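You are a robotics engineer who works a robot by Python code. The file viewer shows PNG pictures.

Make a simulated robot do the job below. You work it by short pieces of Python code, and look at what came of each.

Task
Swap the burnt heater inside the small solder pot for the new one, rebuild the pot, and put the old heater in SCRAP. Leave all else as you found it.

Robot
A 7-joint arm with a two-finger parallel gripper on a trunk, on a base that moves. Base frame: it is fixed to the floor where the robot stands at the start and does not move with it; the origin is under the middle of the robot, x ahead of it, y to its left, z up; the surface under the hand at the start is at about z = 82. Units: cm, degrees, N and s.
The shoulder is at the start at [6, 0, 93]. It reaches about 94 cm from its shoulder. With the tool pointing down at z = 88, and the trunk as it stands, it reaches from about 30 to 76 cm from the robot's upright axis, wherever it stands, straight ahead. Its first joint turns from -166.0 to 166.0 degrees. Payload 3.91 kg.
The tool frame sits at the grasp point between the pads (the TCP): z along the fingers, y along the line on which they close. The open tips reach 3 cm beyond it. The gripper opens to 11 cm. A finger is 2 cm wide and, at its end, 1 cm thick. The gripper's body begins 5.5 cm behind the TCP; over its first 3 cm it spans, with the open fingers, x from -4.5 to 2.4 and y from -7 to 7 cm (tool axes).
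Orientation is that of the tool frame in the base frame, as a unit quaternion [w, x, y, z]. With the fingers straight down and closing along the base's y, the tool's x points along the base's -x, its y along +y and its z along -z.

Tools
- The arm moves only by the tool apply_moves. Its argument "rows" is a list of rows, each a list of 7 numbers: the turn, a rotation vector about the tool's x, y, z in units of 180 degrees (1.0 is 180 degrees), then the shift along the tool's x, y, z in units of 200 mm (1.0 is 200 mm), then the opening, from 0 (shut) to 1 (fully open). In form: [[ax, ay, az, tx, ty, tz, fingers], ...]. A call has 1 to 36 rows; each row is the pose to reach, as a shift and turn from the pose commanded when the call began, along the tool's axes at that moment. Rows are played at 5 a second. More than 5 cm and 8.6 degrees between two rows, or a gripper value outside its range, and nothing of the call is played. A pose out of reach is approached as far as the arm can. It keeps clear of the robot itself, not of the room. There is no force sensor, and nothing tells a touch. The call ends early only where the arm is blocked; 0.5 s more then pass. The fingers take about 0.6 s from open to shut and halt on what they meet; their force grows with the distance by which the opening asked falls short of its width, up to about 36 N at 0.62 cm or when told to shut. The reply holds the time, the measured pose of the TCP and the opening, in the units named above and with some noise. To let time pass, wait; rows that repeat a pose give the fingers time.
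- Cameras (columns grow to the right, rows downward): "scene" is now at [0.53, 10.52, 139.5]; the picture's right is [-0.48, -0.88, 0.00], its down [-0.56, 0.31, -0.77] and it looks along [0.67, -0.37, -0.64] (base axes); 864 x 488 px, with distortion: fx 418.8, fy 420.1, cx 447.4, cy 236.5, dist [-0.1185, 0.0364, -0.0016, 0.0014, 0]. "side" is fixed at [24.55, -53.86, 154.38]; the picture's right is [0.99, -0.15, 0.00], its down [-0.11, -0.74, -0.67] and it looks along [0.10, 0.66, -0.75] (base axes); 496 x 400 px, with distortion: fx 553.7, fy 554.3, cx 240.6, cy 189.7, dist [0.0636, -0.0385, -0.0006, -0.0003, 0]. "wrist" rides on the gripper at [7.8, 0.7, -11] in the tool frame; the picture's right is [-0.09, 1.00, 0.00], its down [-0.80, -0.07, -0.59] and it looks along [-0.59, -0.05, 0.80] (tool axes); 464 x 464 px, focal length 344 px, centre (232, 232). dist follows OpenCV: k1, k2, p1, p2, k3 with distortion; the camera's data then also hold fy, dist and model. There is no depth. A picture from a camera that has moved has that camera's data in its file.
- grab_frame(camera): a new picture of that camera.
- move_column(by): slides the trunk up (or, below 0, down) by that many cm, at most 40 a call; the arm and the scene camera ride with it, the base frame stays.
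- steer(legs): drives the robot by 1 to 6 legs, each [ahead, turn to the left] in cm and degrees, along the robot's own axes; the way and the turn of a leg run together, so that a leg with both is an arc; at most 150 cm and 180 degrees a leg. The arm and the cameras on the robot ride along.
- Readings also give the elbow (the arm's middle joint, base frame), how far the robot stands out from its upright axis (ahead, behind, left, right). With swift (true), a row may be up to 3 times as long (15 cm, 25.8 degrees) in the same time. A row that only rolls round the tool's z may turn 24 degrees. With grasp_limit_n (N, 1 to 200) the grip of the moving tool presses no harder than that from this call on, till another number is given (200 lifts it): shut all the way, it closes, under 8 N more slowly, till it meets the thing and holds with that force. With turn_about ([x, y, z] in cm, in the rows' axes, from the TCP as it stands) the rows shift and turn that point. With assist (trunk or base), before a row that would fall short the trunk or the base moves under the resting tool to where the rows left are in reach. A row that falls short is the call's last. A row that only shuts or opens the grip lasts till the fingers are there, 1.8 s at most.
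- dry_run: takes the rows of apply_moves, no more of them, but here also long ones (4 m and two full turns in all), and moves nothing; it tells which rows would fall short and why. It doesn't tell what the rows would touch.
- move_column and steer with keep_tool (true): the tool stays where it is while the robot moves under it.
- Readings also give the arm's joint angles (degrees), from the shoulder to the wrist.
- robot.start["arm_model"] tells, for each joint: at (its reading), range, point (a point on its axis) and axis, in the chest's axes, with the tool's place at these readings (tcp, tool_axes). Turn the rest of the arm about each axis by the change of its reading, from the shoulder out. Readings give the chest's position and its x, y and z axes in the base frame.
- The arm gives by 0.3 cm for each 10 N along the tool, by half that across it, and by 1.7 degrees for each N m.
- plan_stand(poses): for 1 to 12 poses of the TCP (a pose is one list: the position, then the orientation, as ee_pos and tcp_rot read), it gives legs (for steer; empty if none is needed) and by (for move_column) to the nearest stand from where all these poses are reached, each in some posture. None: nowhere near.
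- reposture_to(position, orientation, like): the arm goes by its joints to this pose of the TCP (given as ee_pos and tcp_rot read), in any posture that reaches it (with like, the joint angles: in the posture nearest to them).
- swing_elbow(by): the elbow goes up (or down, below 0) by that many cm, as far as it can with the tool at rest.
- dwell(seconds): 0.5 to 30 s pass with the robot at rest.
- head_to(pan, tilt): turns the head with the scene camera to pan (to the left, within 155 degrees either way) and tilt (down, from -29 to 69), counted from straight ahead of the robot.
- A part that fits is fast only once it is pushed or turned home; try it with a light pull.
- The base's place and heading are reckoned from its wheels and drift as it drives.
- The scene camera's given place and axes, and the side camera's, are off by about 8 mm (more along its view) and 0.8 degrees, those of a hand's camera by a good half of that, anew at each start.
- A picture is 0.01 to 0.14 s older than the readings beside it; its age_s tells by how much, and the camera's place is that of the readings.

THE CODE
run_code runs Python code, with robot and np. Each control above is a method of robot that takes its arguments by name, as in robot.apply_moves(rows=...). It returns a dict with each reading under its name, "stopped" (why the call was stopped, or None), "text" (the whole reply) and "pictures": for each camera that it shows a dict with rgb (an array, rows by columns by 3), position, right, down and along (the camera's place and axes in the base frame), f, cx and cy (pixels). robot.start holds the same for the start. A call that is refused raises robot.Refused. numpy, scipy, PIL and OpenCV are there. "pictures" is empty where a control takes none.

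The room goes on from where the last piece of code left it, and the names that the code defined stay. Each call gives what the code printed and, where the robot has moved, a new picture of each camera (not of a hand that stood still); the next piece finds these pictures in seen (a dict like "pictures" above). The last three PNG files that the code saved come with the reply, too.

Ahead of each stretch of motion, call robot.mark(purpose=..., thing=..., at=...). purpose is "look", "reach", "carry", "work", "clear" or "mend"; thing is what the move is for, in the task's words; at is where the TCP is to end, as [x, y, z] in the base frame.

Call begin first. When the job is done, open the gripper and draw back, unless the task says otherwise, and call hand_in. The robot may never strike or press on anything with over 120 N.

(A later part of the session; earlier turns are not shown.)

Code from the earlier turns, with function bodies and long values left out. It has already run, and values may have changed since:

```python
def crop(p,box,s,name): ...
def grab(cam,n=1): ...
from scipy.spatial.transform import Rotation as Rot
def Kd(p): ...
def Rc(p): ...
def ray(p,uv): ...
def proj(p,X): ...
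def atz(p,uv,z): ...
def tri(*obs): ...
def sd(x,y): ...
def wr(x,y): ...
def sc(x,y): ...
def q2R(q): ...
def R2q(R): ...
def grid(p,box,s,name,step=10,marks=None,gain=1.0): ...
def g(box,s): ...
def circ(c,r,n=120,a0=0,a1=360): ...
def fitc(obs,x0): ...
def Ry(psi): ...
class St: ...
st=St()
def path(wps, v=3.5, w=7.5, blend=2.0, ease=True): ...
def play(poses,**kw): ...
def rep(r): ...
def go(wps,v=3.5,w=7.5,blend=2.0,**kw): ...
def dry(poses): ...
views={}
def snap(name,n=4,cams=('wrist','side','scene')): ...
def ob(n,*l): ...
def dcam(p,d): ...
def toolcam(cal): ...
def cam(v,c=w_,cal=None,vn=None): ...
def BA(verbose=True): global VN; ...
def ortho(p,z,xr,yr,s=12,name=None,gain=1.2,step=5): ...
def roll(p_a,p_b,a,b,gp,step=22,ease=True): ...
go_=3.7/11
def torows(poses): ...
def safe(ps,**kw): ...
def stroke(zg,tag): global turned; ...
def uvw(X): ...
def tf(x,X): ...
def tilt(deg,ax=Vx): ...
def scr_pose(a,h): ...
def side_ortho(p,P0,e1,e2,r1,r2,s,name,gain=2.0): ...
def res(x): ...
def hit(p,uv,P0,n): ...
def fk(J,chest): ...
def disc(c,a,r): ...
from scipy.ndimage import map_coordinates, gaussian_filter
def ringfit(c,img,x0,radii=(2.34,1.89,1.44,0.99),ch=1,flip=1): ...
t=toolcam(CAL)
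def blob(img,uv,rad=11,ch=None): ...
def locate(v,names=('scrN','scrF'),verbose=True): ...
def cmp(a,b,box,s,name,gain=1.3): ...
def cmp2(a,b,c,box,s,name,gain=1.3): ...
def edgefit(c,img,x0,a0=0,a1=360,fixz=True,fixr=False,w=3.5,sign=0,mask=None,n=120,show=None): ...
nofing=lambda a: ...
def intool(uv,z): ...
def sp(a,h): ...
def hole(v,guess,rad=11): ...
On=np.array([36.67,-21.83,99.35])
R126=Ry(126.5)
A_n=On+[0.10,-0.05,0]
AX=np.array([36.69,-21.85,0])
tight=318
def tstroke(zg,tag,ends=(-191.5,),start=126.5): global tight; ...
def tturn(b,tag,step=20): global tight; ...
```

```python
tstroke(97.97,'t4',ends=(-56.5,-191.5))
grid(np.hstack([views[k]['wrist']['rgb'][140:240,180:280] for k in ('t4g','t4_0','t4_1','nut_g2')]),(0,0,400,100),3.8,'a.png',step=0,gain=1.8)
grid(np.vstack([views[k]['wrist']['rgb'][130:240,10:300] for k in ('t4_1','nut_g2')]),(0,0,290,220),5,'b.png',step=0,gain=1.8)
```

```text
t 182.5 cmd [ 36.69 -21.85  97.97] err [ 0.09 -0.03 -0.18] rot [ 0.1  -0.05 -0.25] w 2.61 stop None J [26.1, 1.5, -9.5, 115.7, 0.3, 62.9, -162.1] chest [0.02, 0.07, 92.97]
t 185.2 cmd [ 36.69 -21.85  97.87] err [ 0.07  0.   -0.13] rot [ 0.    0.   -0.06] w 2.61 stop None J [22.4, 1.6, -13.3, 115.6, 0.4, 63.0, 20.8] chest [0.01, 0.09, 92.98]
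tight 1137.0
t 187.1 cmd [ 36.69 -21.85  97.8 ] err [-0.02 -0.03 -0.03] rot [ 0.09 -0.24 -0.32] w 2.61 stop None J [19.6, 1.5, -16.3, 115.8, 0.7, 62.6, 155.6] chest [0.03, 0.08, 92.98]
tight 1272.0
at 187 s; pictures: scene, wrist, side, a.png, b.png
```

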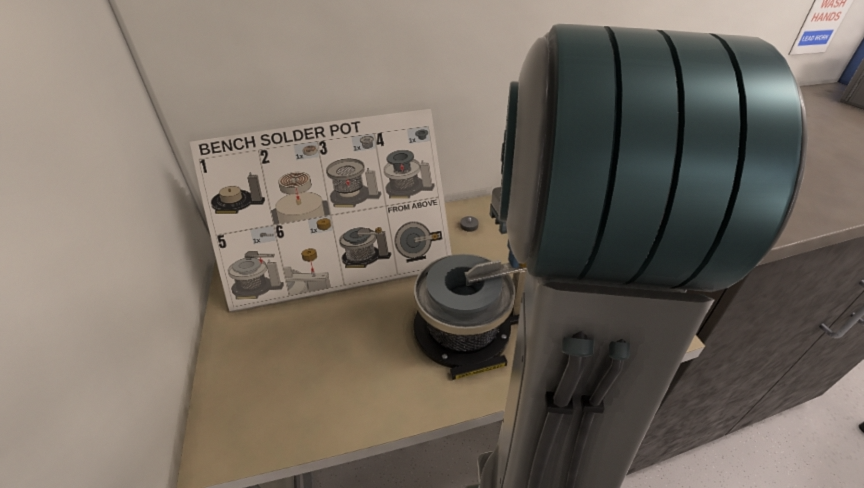

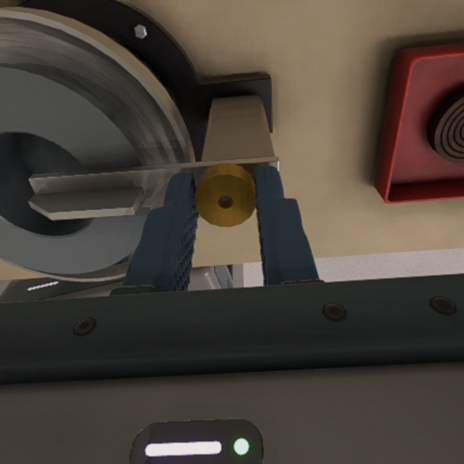

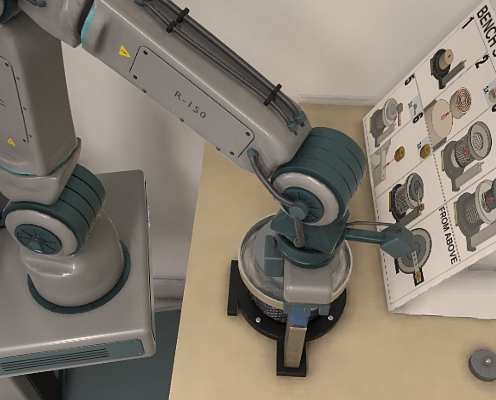

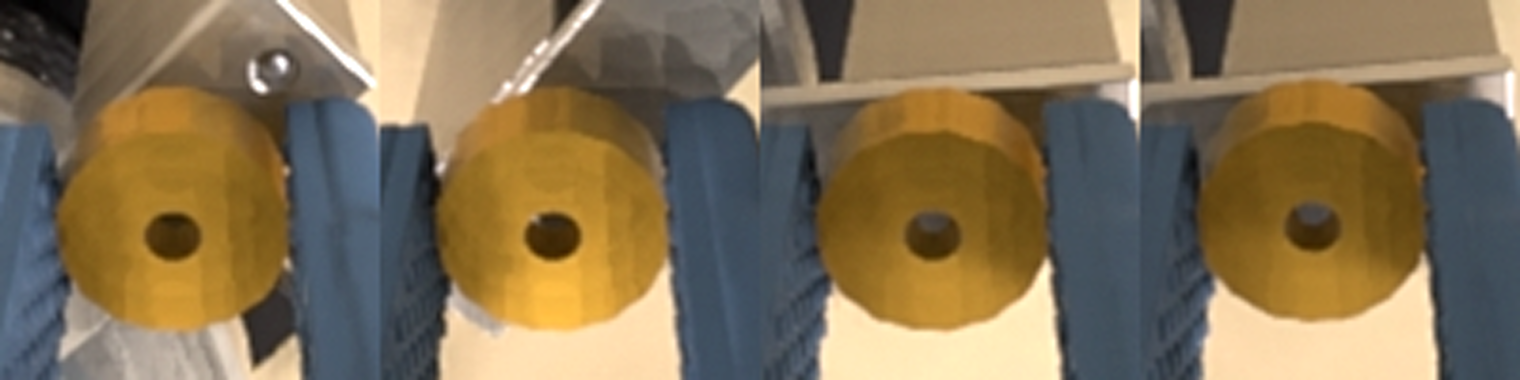

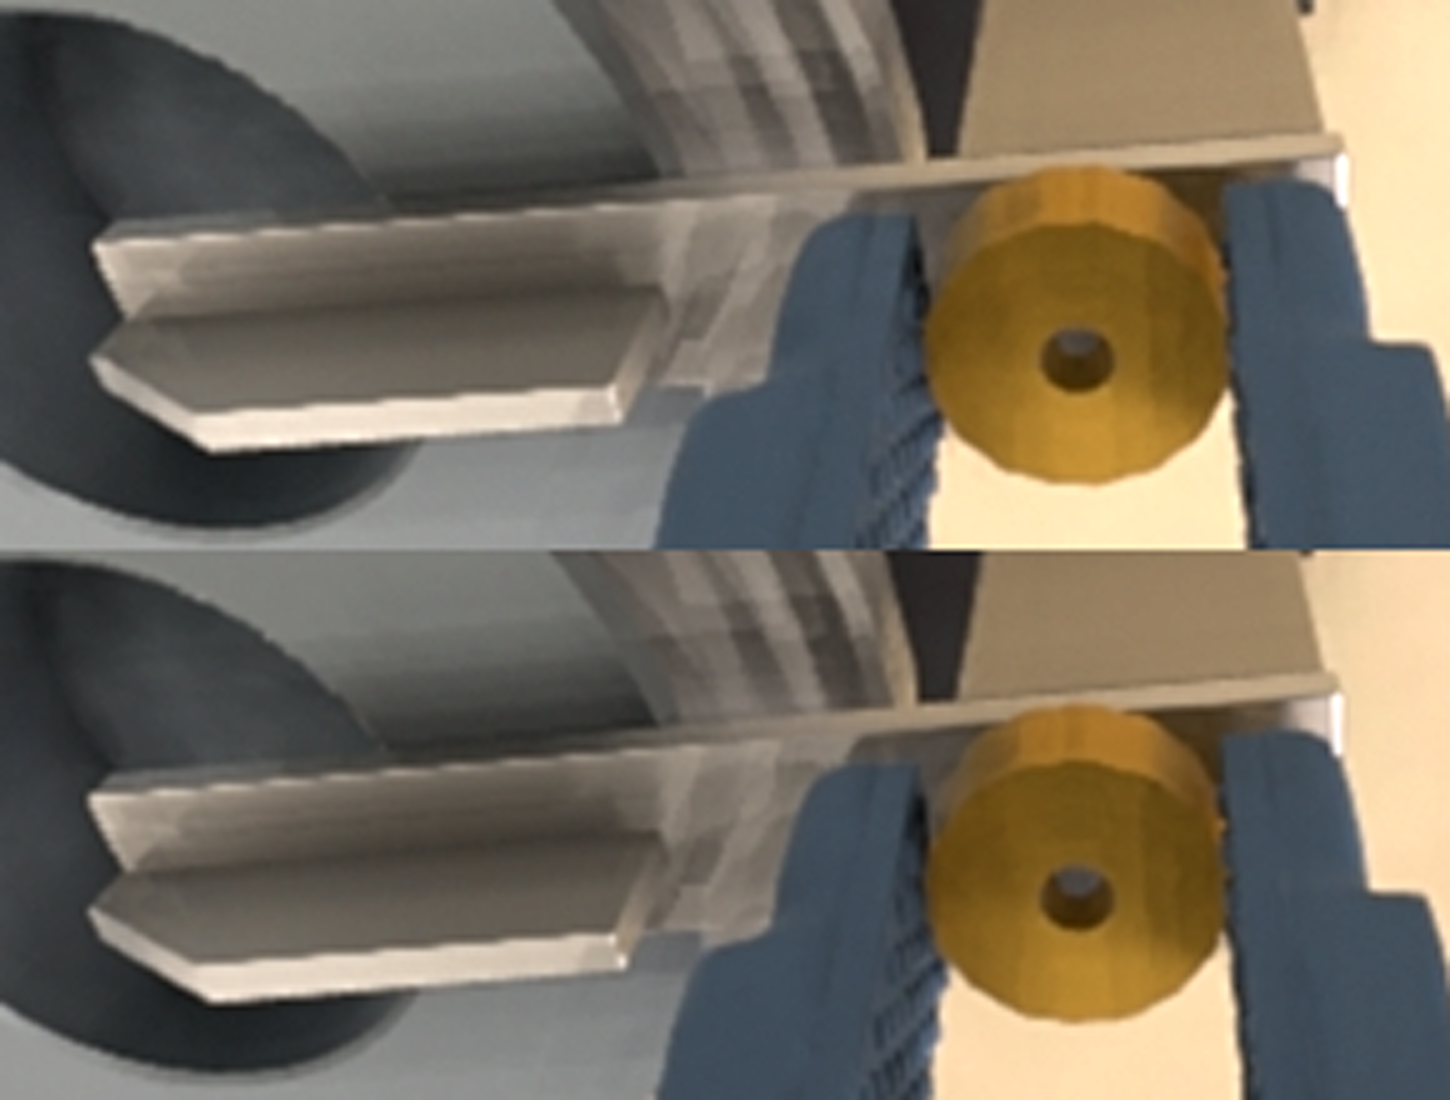

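```python
def facet(v):
    img=views[v]['wrist']['rgb'].astype(float); h=hole(v,(225,201)); 
    # height on the tool axis from the hole pixel
    zs=np.linspace(1.3,2.4,111); z=zs[np.argmin([abs(intool(h,z)[0]-.03) for z in zs])]; c0=intool(h,z)
    Y=gaussian_filter((img[:,:,0]-img[:,:,2])/(img.sum(2)+20),0.5)
    ang=np.radians(np.linspace(122,238,117)); rr=np.linspace(1.15,1.55,81); R=[]
    for a in ang:
        uv=proj(t,c0+np.c_[rr*np.cos(a),rr*np.sin(a),0*rr]); p=map_coordinates(Y,[uv[:,1],uv[:,0]],order=1); gq=-np.gradient(p); gq=np.clip(gq,0,None)**3; R.append((rr*gq).sum()/gq.sum())
    R=np.array(R); R-=np.polyval(np.polyfit(ang,R,3),ang); out={}
    for n in (16,18,20,24): 
        cc=(R*np.exp(-1j*n*ang)).mean()*2; out[n]=(round(abs(cc),4),round(np.degrees(np.angle(cc))/n,1))
    return round(z,2),out
for v in ('t3g','t3_0','t4g','t4_0','t4_1','nut_g','nut_t1'): print(v,facet(v))
```

```text
t3g (np.float64(1.58), {16: (np.float64(0.0101), np.float64(9.3)), 18: (np.float64(0.0017), np.float64(-8.3)), 20: (np.float64(0.0058), np.float64(-3.2)), 24: (np.float64(0.0052), np.float64(2.6))})
t3_0 (np.float64(1.6), {16: (np.float64(0.0103), np.float64(7.8)), 18: (np.float64(0.0027), np.float64(5.9)), 20: (np.float64(0.0038), np.float64(-2.6)), 24: (np.float64(0.0009), np.float64(4.1))})
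t4g (np.float64(1.76), {16: (np.float64(0.0033), np.float64(8.5)), 18: (np.float64(0.006), np.float64(3.2)), 20: (np.float64(0.004), np.float64(-0.1)), 24: (np.float64(0.0045), np.float64(4.0))})
t4_0 (np.float64(1.76), {16: (np.float64(0.0085), np.float64(5.3)), 18: (np.float64(0.0104), np.float64(4.4)), 20: (np.float64(0.0024), np.float64(2.6)), 24: (np.float64(0.0008), np.float64(0.7))})
t4_1 (np.float64(1.78), {16: (np.float64(0.0087), np.float64(5.3)), 18: (np.float64(0.0111), np.float64(4.4)), 20: (np.float64(0.0025), np.float64(2.0)), 24: (np.float64(0.001), np.float64(3.6))})
nut_g (np.float64(1.62), {16: (np.float64(0.0085), np.float64(-10.7)), 18: (np.float64(0.0048), np.float64(-7.8)), 20: (np.float64(0.0033), np.float64(-0.8)), 24: (np.float64(0.0024), np.float64(-6.0))})
nut_t1 (np.float64(1.63), {16: (np.float64(0.0097), np.float64(-11.0)), 18: (np.float64(0.0096), np.float64(-8.6)), 20: (np.float64(0.006), np.float64(-4.1)), 24: (np.float64(0.0054), np.float64(1.0))})
at 187 s; pictures: none, as the robot has not moved
```

```python
tstroke(97.92,'t5',ends=(28.5,),start=78.5)
def lag(): return np.degrees(Rot.from_matrix(q2R(st.r['tcp_rot'])@st.R.T).as_rotvec())[2]
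print(facet('t5g'),facet('t5_0'),lag()); keys=['t5g','t5_0']
for i,b in enumerate((-6.5,-41.5),1):
    if lag()>0.6: break
    tturn(b,'t5_%d'%i,step=14); keys.append('t5_%d'%i); print(facet(keys[-1]),lag())
grid(np.hstack([views[k]['wrist']['rgb'][150:235,188:263] for k in keys]),(0,0,75*len(keys),85),5,'a.png',step=0,gain=1.7)
```

```text
t 191.4 cmd [ 36.69 -21.85  97.92] err [ 0.05  0.02 -0.08] rot [0.18 0.15 0.05] w 2.51 stop None J [23.3, 1.6, -12.5, 115.5, 0.5, 63.1, -114.6] chest [0.02, 0.06, 92.98]
t 192.6 cmd [ 36.69 -21.85  97.89] err [ 0.02  0.04 -0.06] rot [ 0.25 -0.05  0.1 ] w 2.51 stop None J [22.3, 1.4, -13.5, 115.7, 0.6, 62.9, -64.7] chest [0.02, 0.06, 92.98]
tight 1322.0
(np.float64(1.86), {16: (np.float64(0.0115), np.float64(7.1)), 18: (np.float64(0.0018), np.float64(3.2)), 20: (np.float64(0.0051), np.float64(-2.5)), 24: (np.float64(0.0045), np.float64(5.2))}) (np.float64(1.86), {16: (np.float64(0.0099), np.float64(7.8)), 18: (np.float64(0.0023), np.float64(4.5)), 20: (np.float64(0.0035), np.float64(-0.8)), 24: (np.float64(0.0043), np.float64(5.3))}) 0.10055473077513326
t 193.8 cmd [ 36.69 -21.85  97.87] err [ 0.02  0.07 -0.05] rot [-0.01 -0.23 -0.04] w 2.51 stop None J [21.7, 1.4, -14.1, 115.7, 0.6, 62.8, -29.5] chest [0.01, -0.07, 93.04]
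tight 1357.0
(np.float64(1.86), {16: (np.float64(0.0091), np.float64(8.7)), 18: (np.float64(0.0031), np.float64(1.8)), 20: (np.float64(0.0044), np.float64(0.1)), 24: (np.float64(0.0025), np.float64(5.1))}) -0.03770586228628216
t 194.9 cmd [ 36.69 -21.85  97.86] err [-0.07  0.12 -0.07] rot [-0.11  0.04 -0.08] w 2.51 stop None J [20.9, 1.4, -14.7, 115.8, 0.3, 62.8, 5.9] chest [0.01, -0.08, 93.04]
tight 1392.0
(np.float64(1.86), {16: (np.float64(0.0088), np.float64(7.9)), 18: (np.float64(0.003), np.float64(2.1)), 20: (np.float64(0.0032), np.float64(-1.0)), 24: (np.float64(0.0031), np.float64(4.4))}) -0.08145052168604155
at 195 s; pictures: scene, wrist, side, a.png
```

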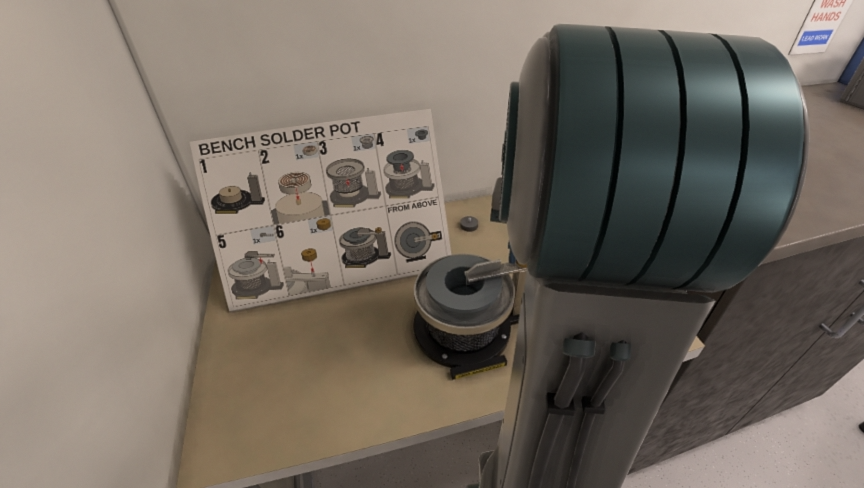

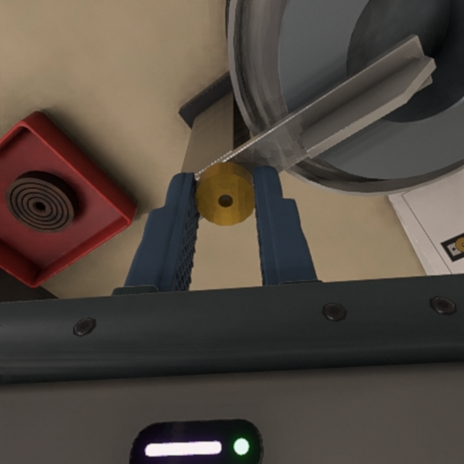

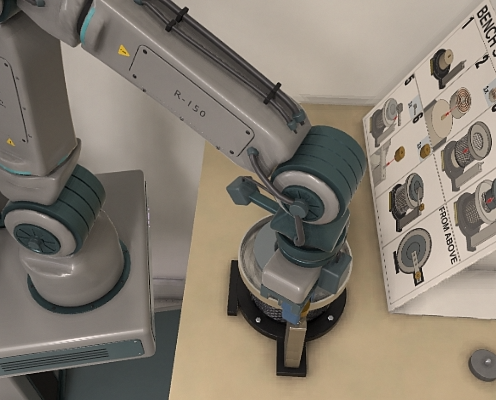

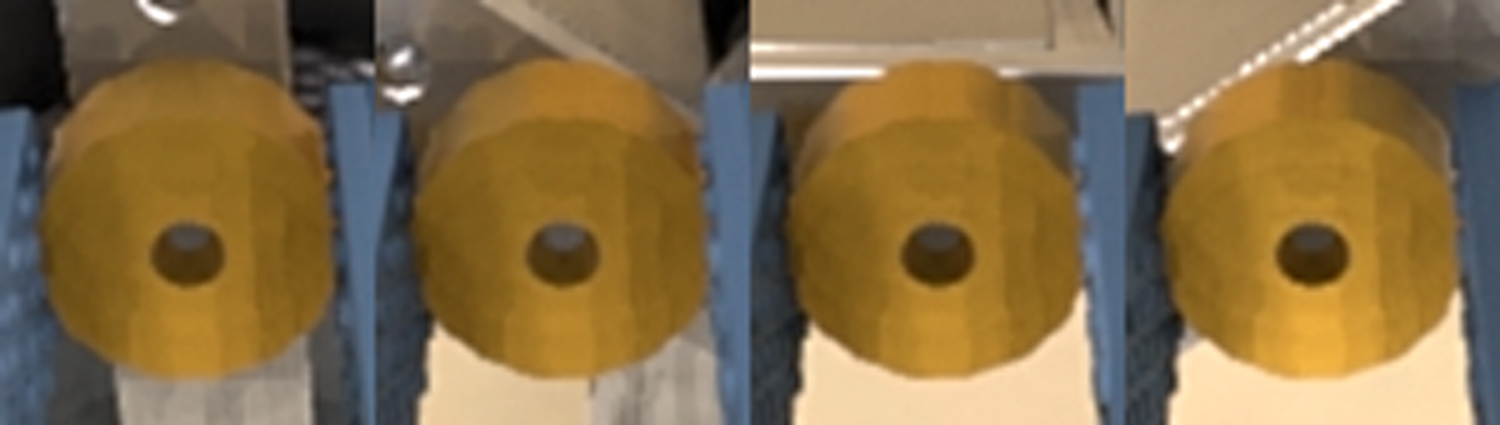

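```python
keys=['t5_2']
for i,b in enumerate((-71.5,-101.5,-131.5,-161.5),3):
    tturn(b,'t5_%d'%i,step=15); keys.append('t5_%d'%i); f=facet(keys[-1]); print(f[0],f[1][16],lag())
    if lag()>0.5 or abs(f[1][16][1]-8)>2.5 or abs(st.r['gripper_width']-2.51)>.03: break
grid(np.hstack([views[k]['wrist']['rgb'][150:235,188:263] for k in keys]),(0,0,75*len(keys),85),4,'a.png',step=0,gain=1.7)
```

```text
t 195.8 cmd [ 36.69 -21.85  97.84] err [-0.05  0.13 -0.06] rot [-0.25  0.04 -0.11] w 2.51 stop None J [20.3, 1.5, -15.3, 115.7, 0.3, 62.8, 35.9] chest [0.01, -0.07, 93.05]
tight 1422.0
1.91 (np.float64(0.0079), np.float64(8.3)) -0.10821163743589604
t 196.8 cmd [ 36.69 -21.85  97.82] err [-0.03  0.12 -0.05] rot [-0.07  0.09  0.14] w 2.51 stop None J [19.8, 1.5, -15.9, 115.7, 0.3, 62.9, 65.6] chest [0.03, -0.06, 93.05]
tight 1452.0
1.73 (np.float64(0.013), np.float64(6.3)) 0.14328149553785438
t 197.8 cmd [ 36.69 -21.85  97.81] err [-0.02  0.02 -0.01] rot [0.   0.   0.89] w 2.59 stop None J [19.2, 1.6, -16.5, 115.6, 0.4, 62.9, 94.7] chest [0.02, -0.08, 93.05]
tight 1482.0
code78:9: RuntimeWarning: invalid value encountered in scalar divide
  uv=proj(t,c0+np.c_[rr*np.cos(a),rr*np.sin(a),0*rr]); p=map_coordinates(Y,[uv[:,1],uv[:,0]],order=1); gq=-np.gradient(p); gq=np.clip(gq,0,None)**3; R.append((rr*gq).sum()/gq.sum())
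1.83 (np.float64(nan), np.float64(nan)) 0.8902930265715759
at 198 s; pictures: scene, wrist, side, a.png
```

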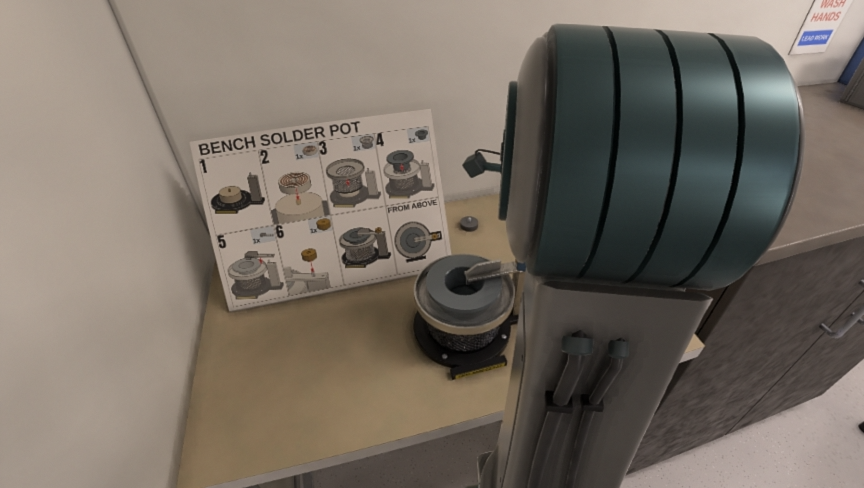

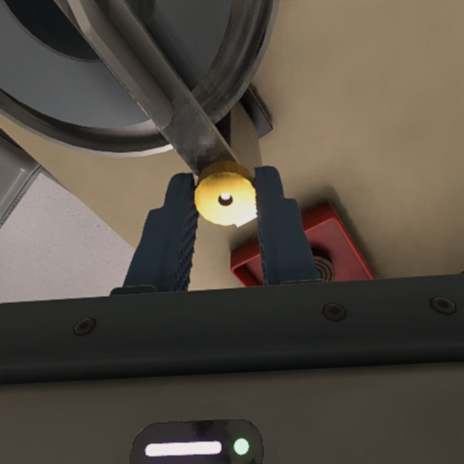

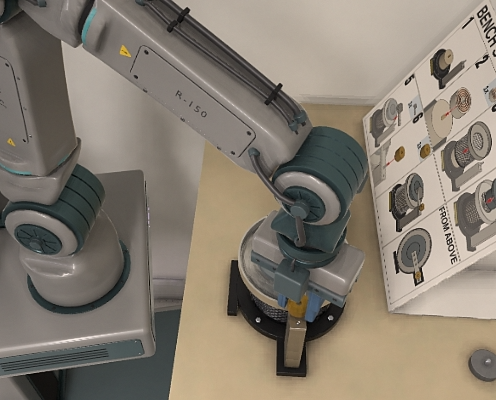

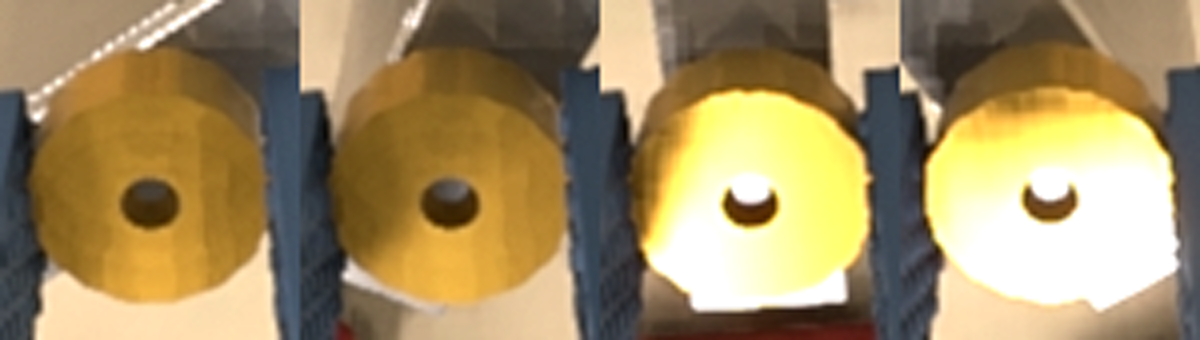

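```python
Pe=np.array([43.5,-23.0,106.0])
robot.mark(purpose='clear',thing='brass thumb nut',at=Pe.tolist())
r=play([(st.p.copy(),st.R,4.0/11)]); V=snap('fin_rel',4)
r=safe(path([(st.p+[0,0,3.5],None,4.6,2.0),(Pe,None,11.0)])); V=snap('end',8)
grid(np.hstack([views[k]['side']['rgb'][200:385,220:360] for k in ('0','end')]),(0,0,280,185),5.5,'a.png',step=0,gain=1.15)
cmp2('0','end','side',(220,200,360,385),6,'b.png',1.2)
grid(V['scene'],(180,100,720,420),2.6,'c.png',step=0,gain=1.3)
```

```text
t 198.3 cmd [ 36.69 -21.85  97.81] err [-0.05  0.06 -0.01] rot [-0.14  0.31 -0.24] w 3.98 stop None J [19.2, 1.6, -16.5, 115.8, 0.5, 62.8, 95.8] chest [0.03, -0.09, 93.04]
t 200.0 cmd [ 43.5 -23.  106. ] err [ 0.01  0.04 -0.13] rot [0.1  0.05 0.27] w 10.97 stop None J [18.0, 8.2, -15.4, 94.4, 2.2, 77.8, 97.6] chest [0.03, -0.09, 93.04]
at 200 s; pictures: scene, wrist, side, a.png, b.png, c.png
```

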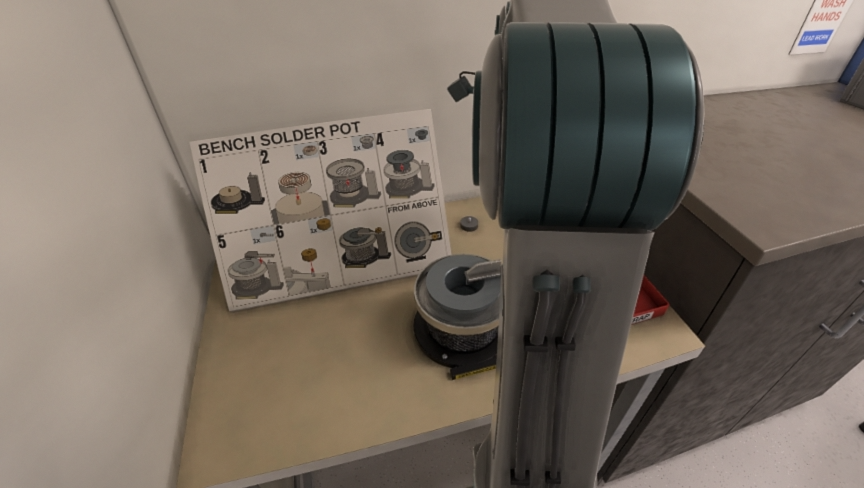

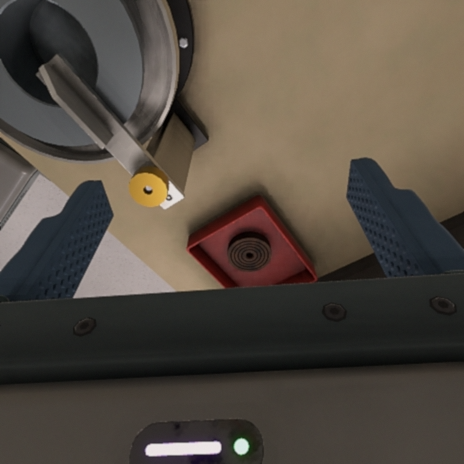

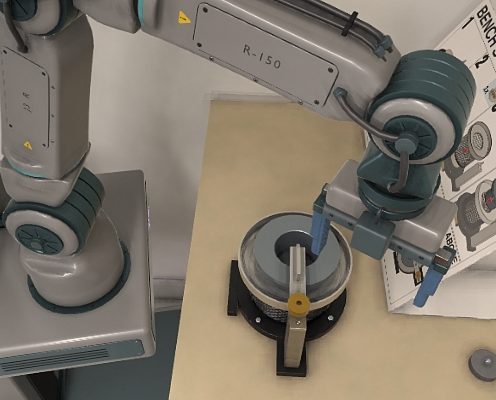

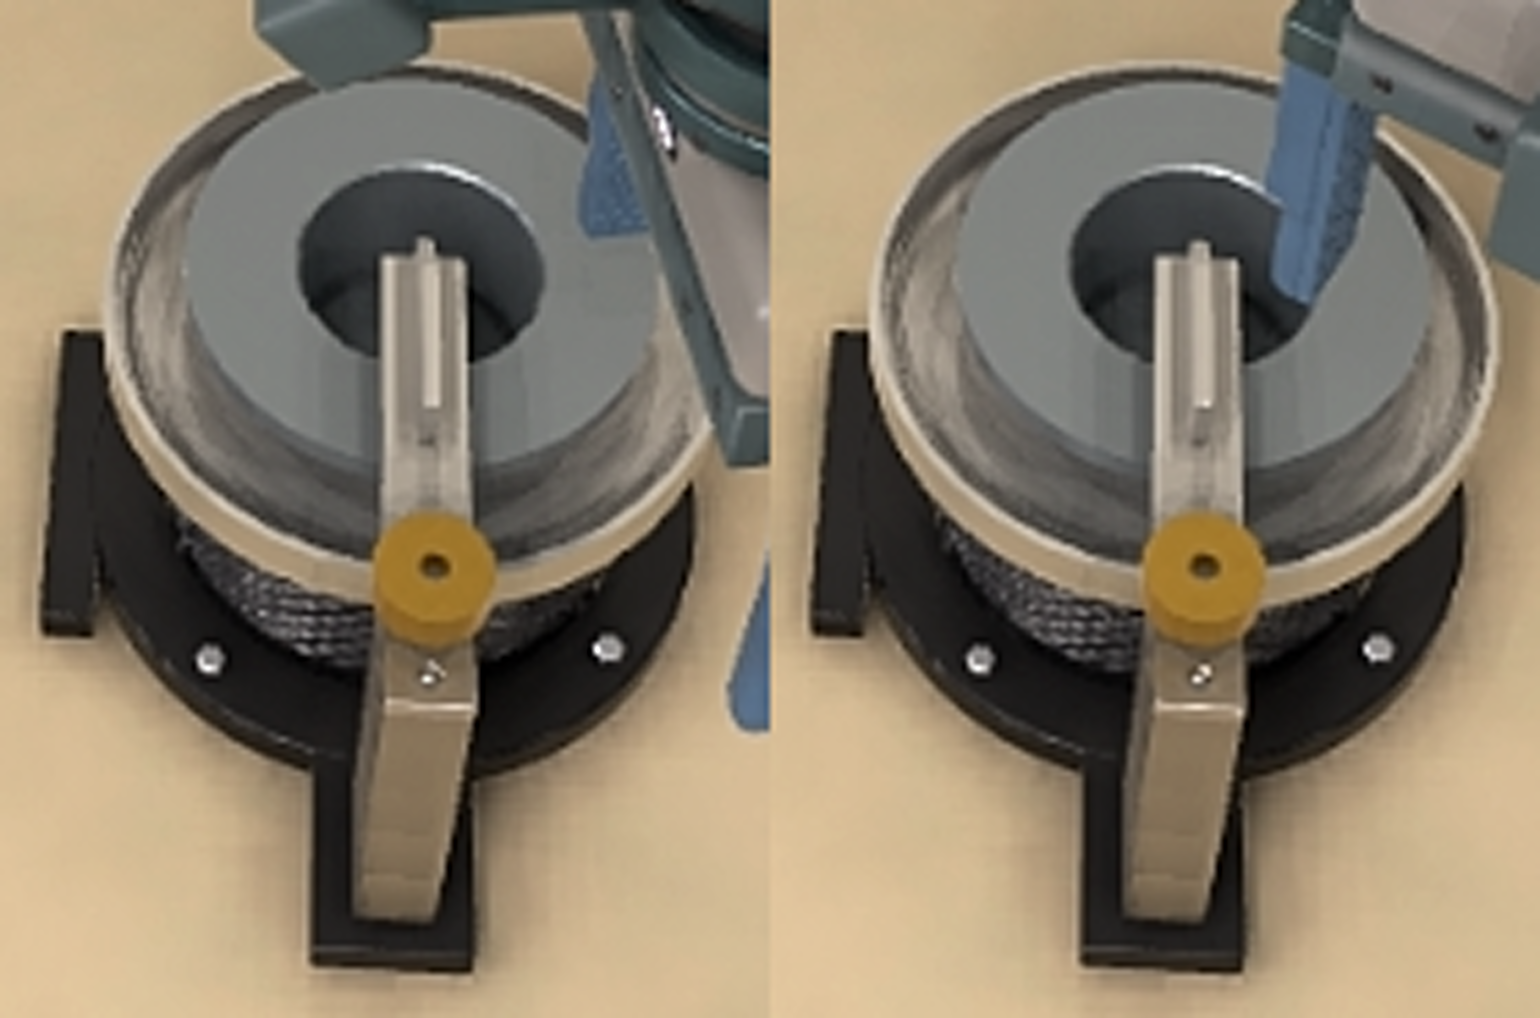

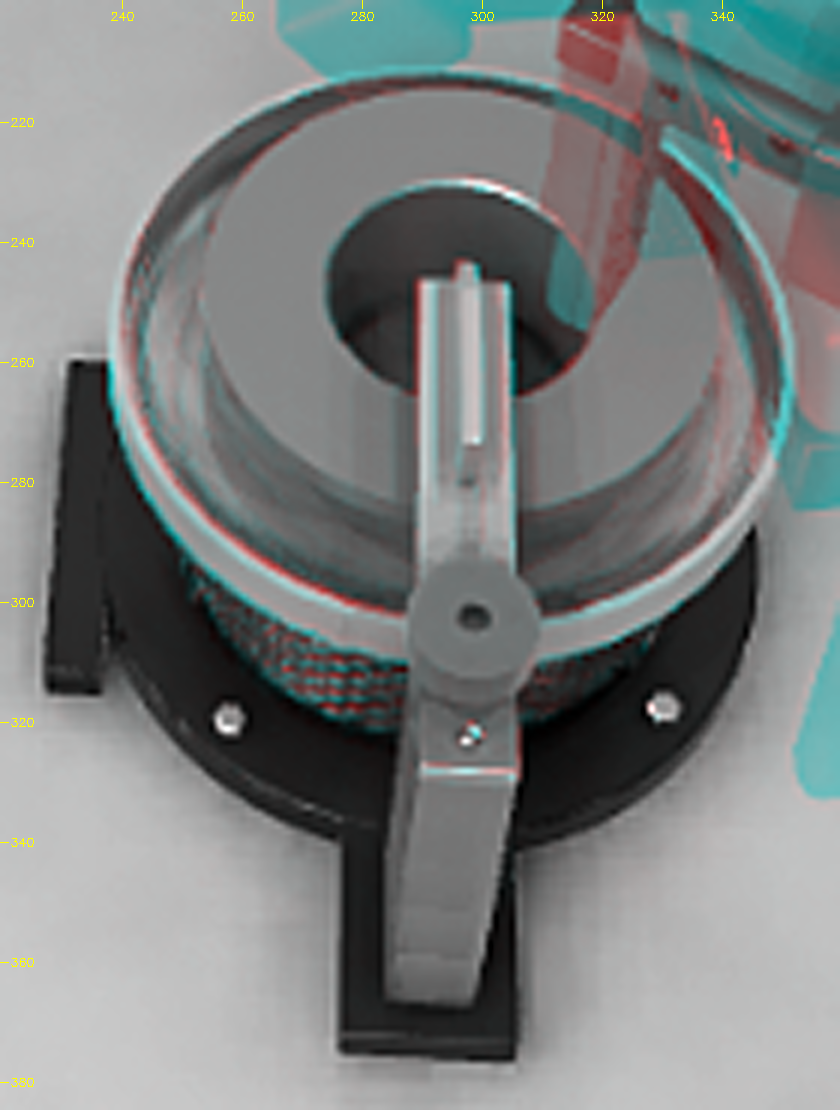

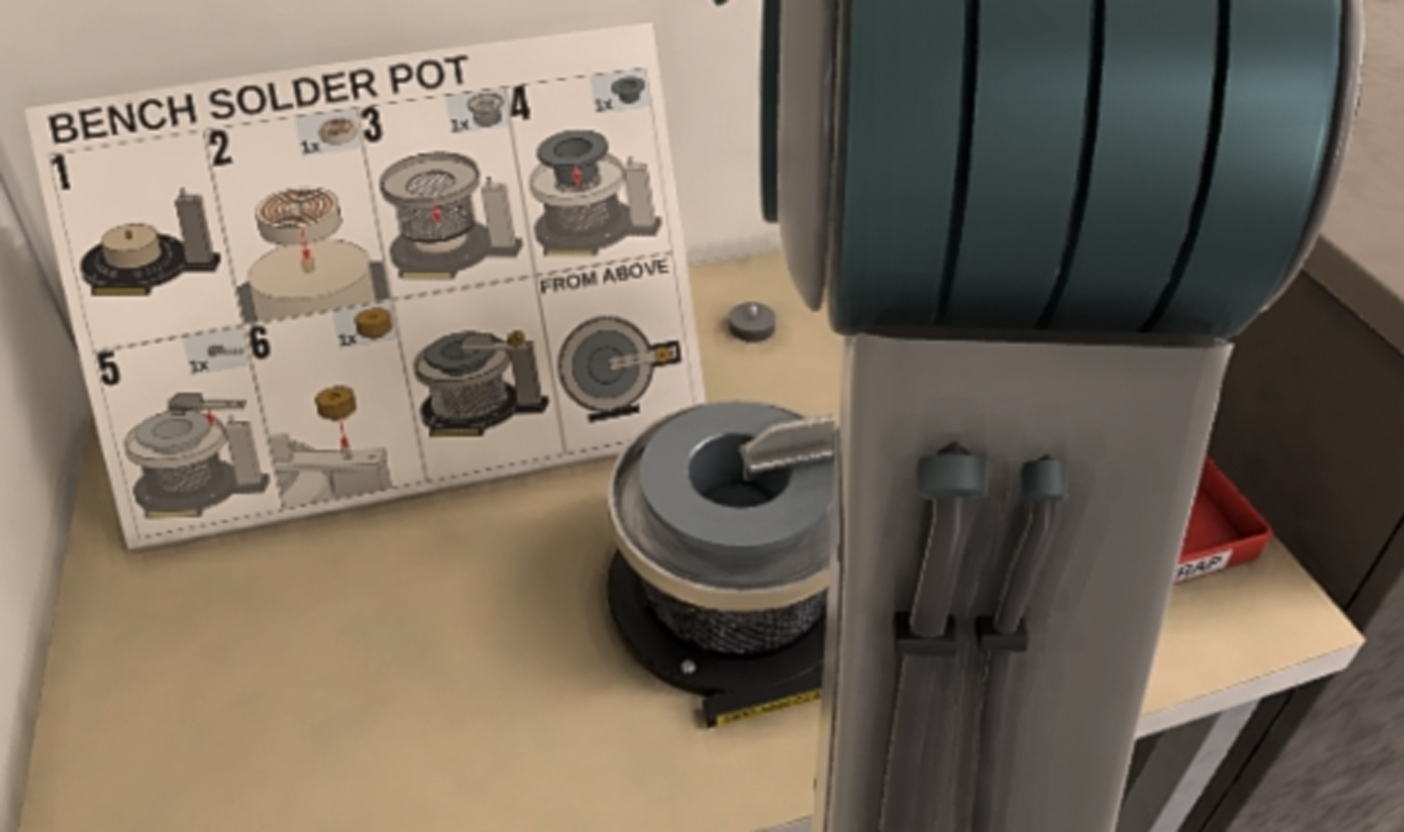

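Request:
hand_in()

```text
Handed in.
```

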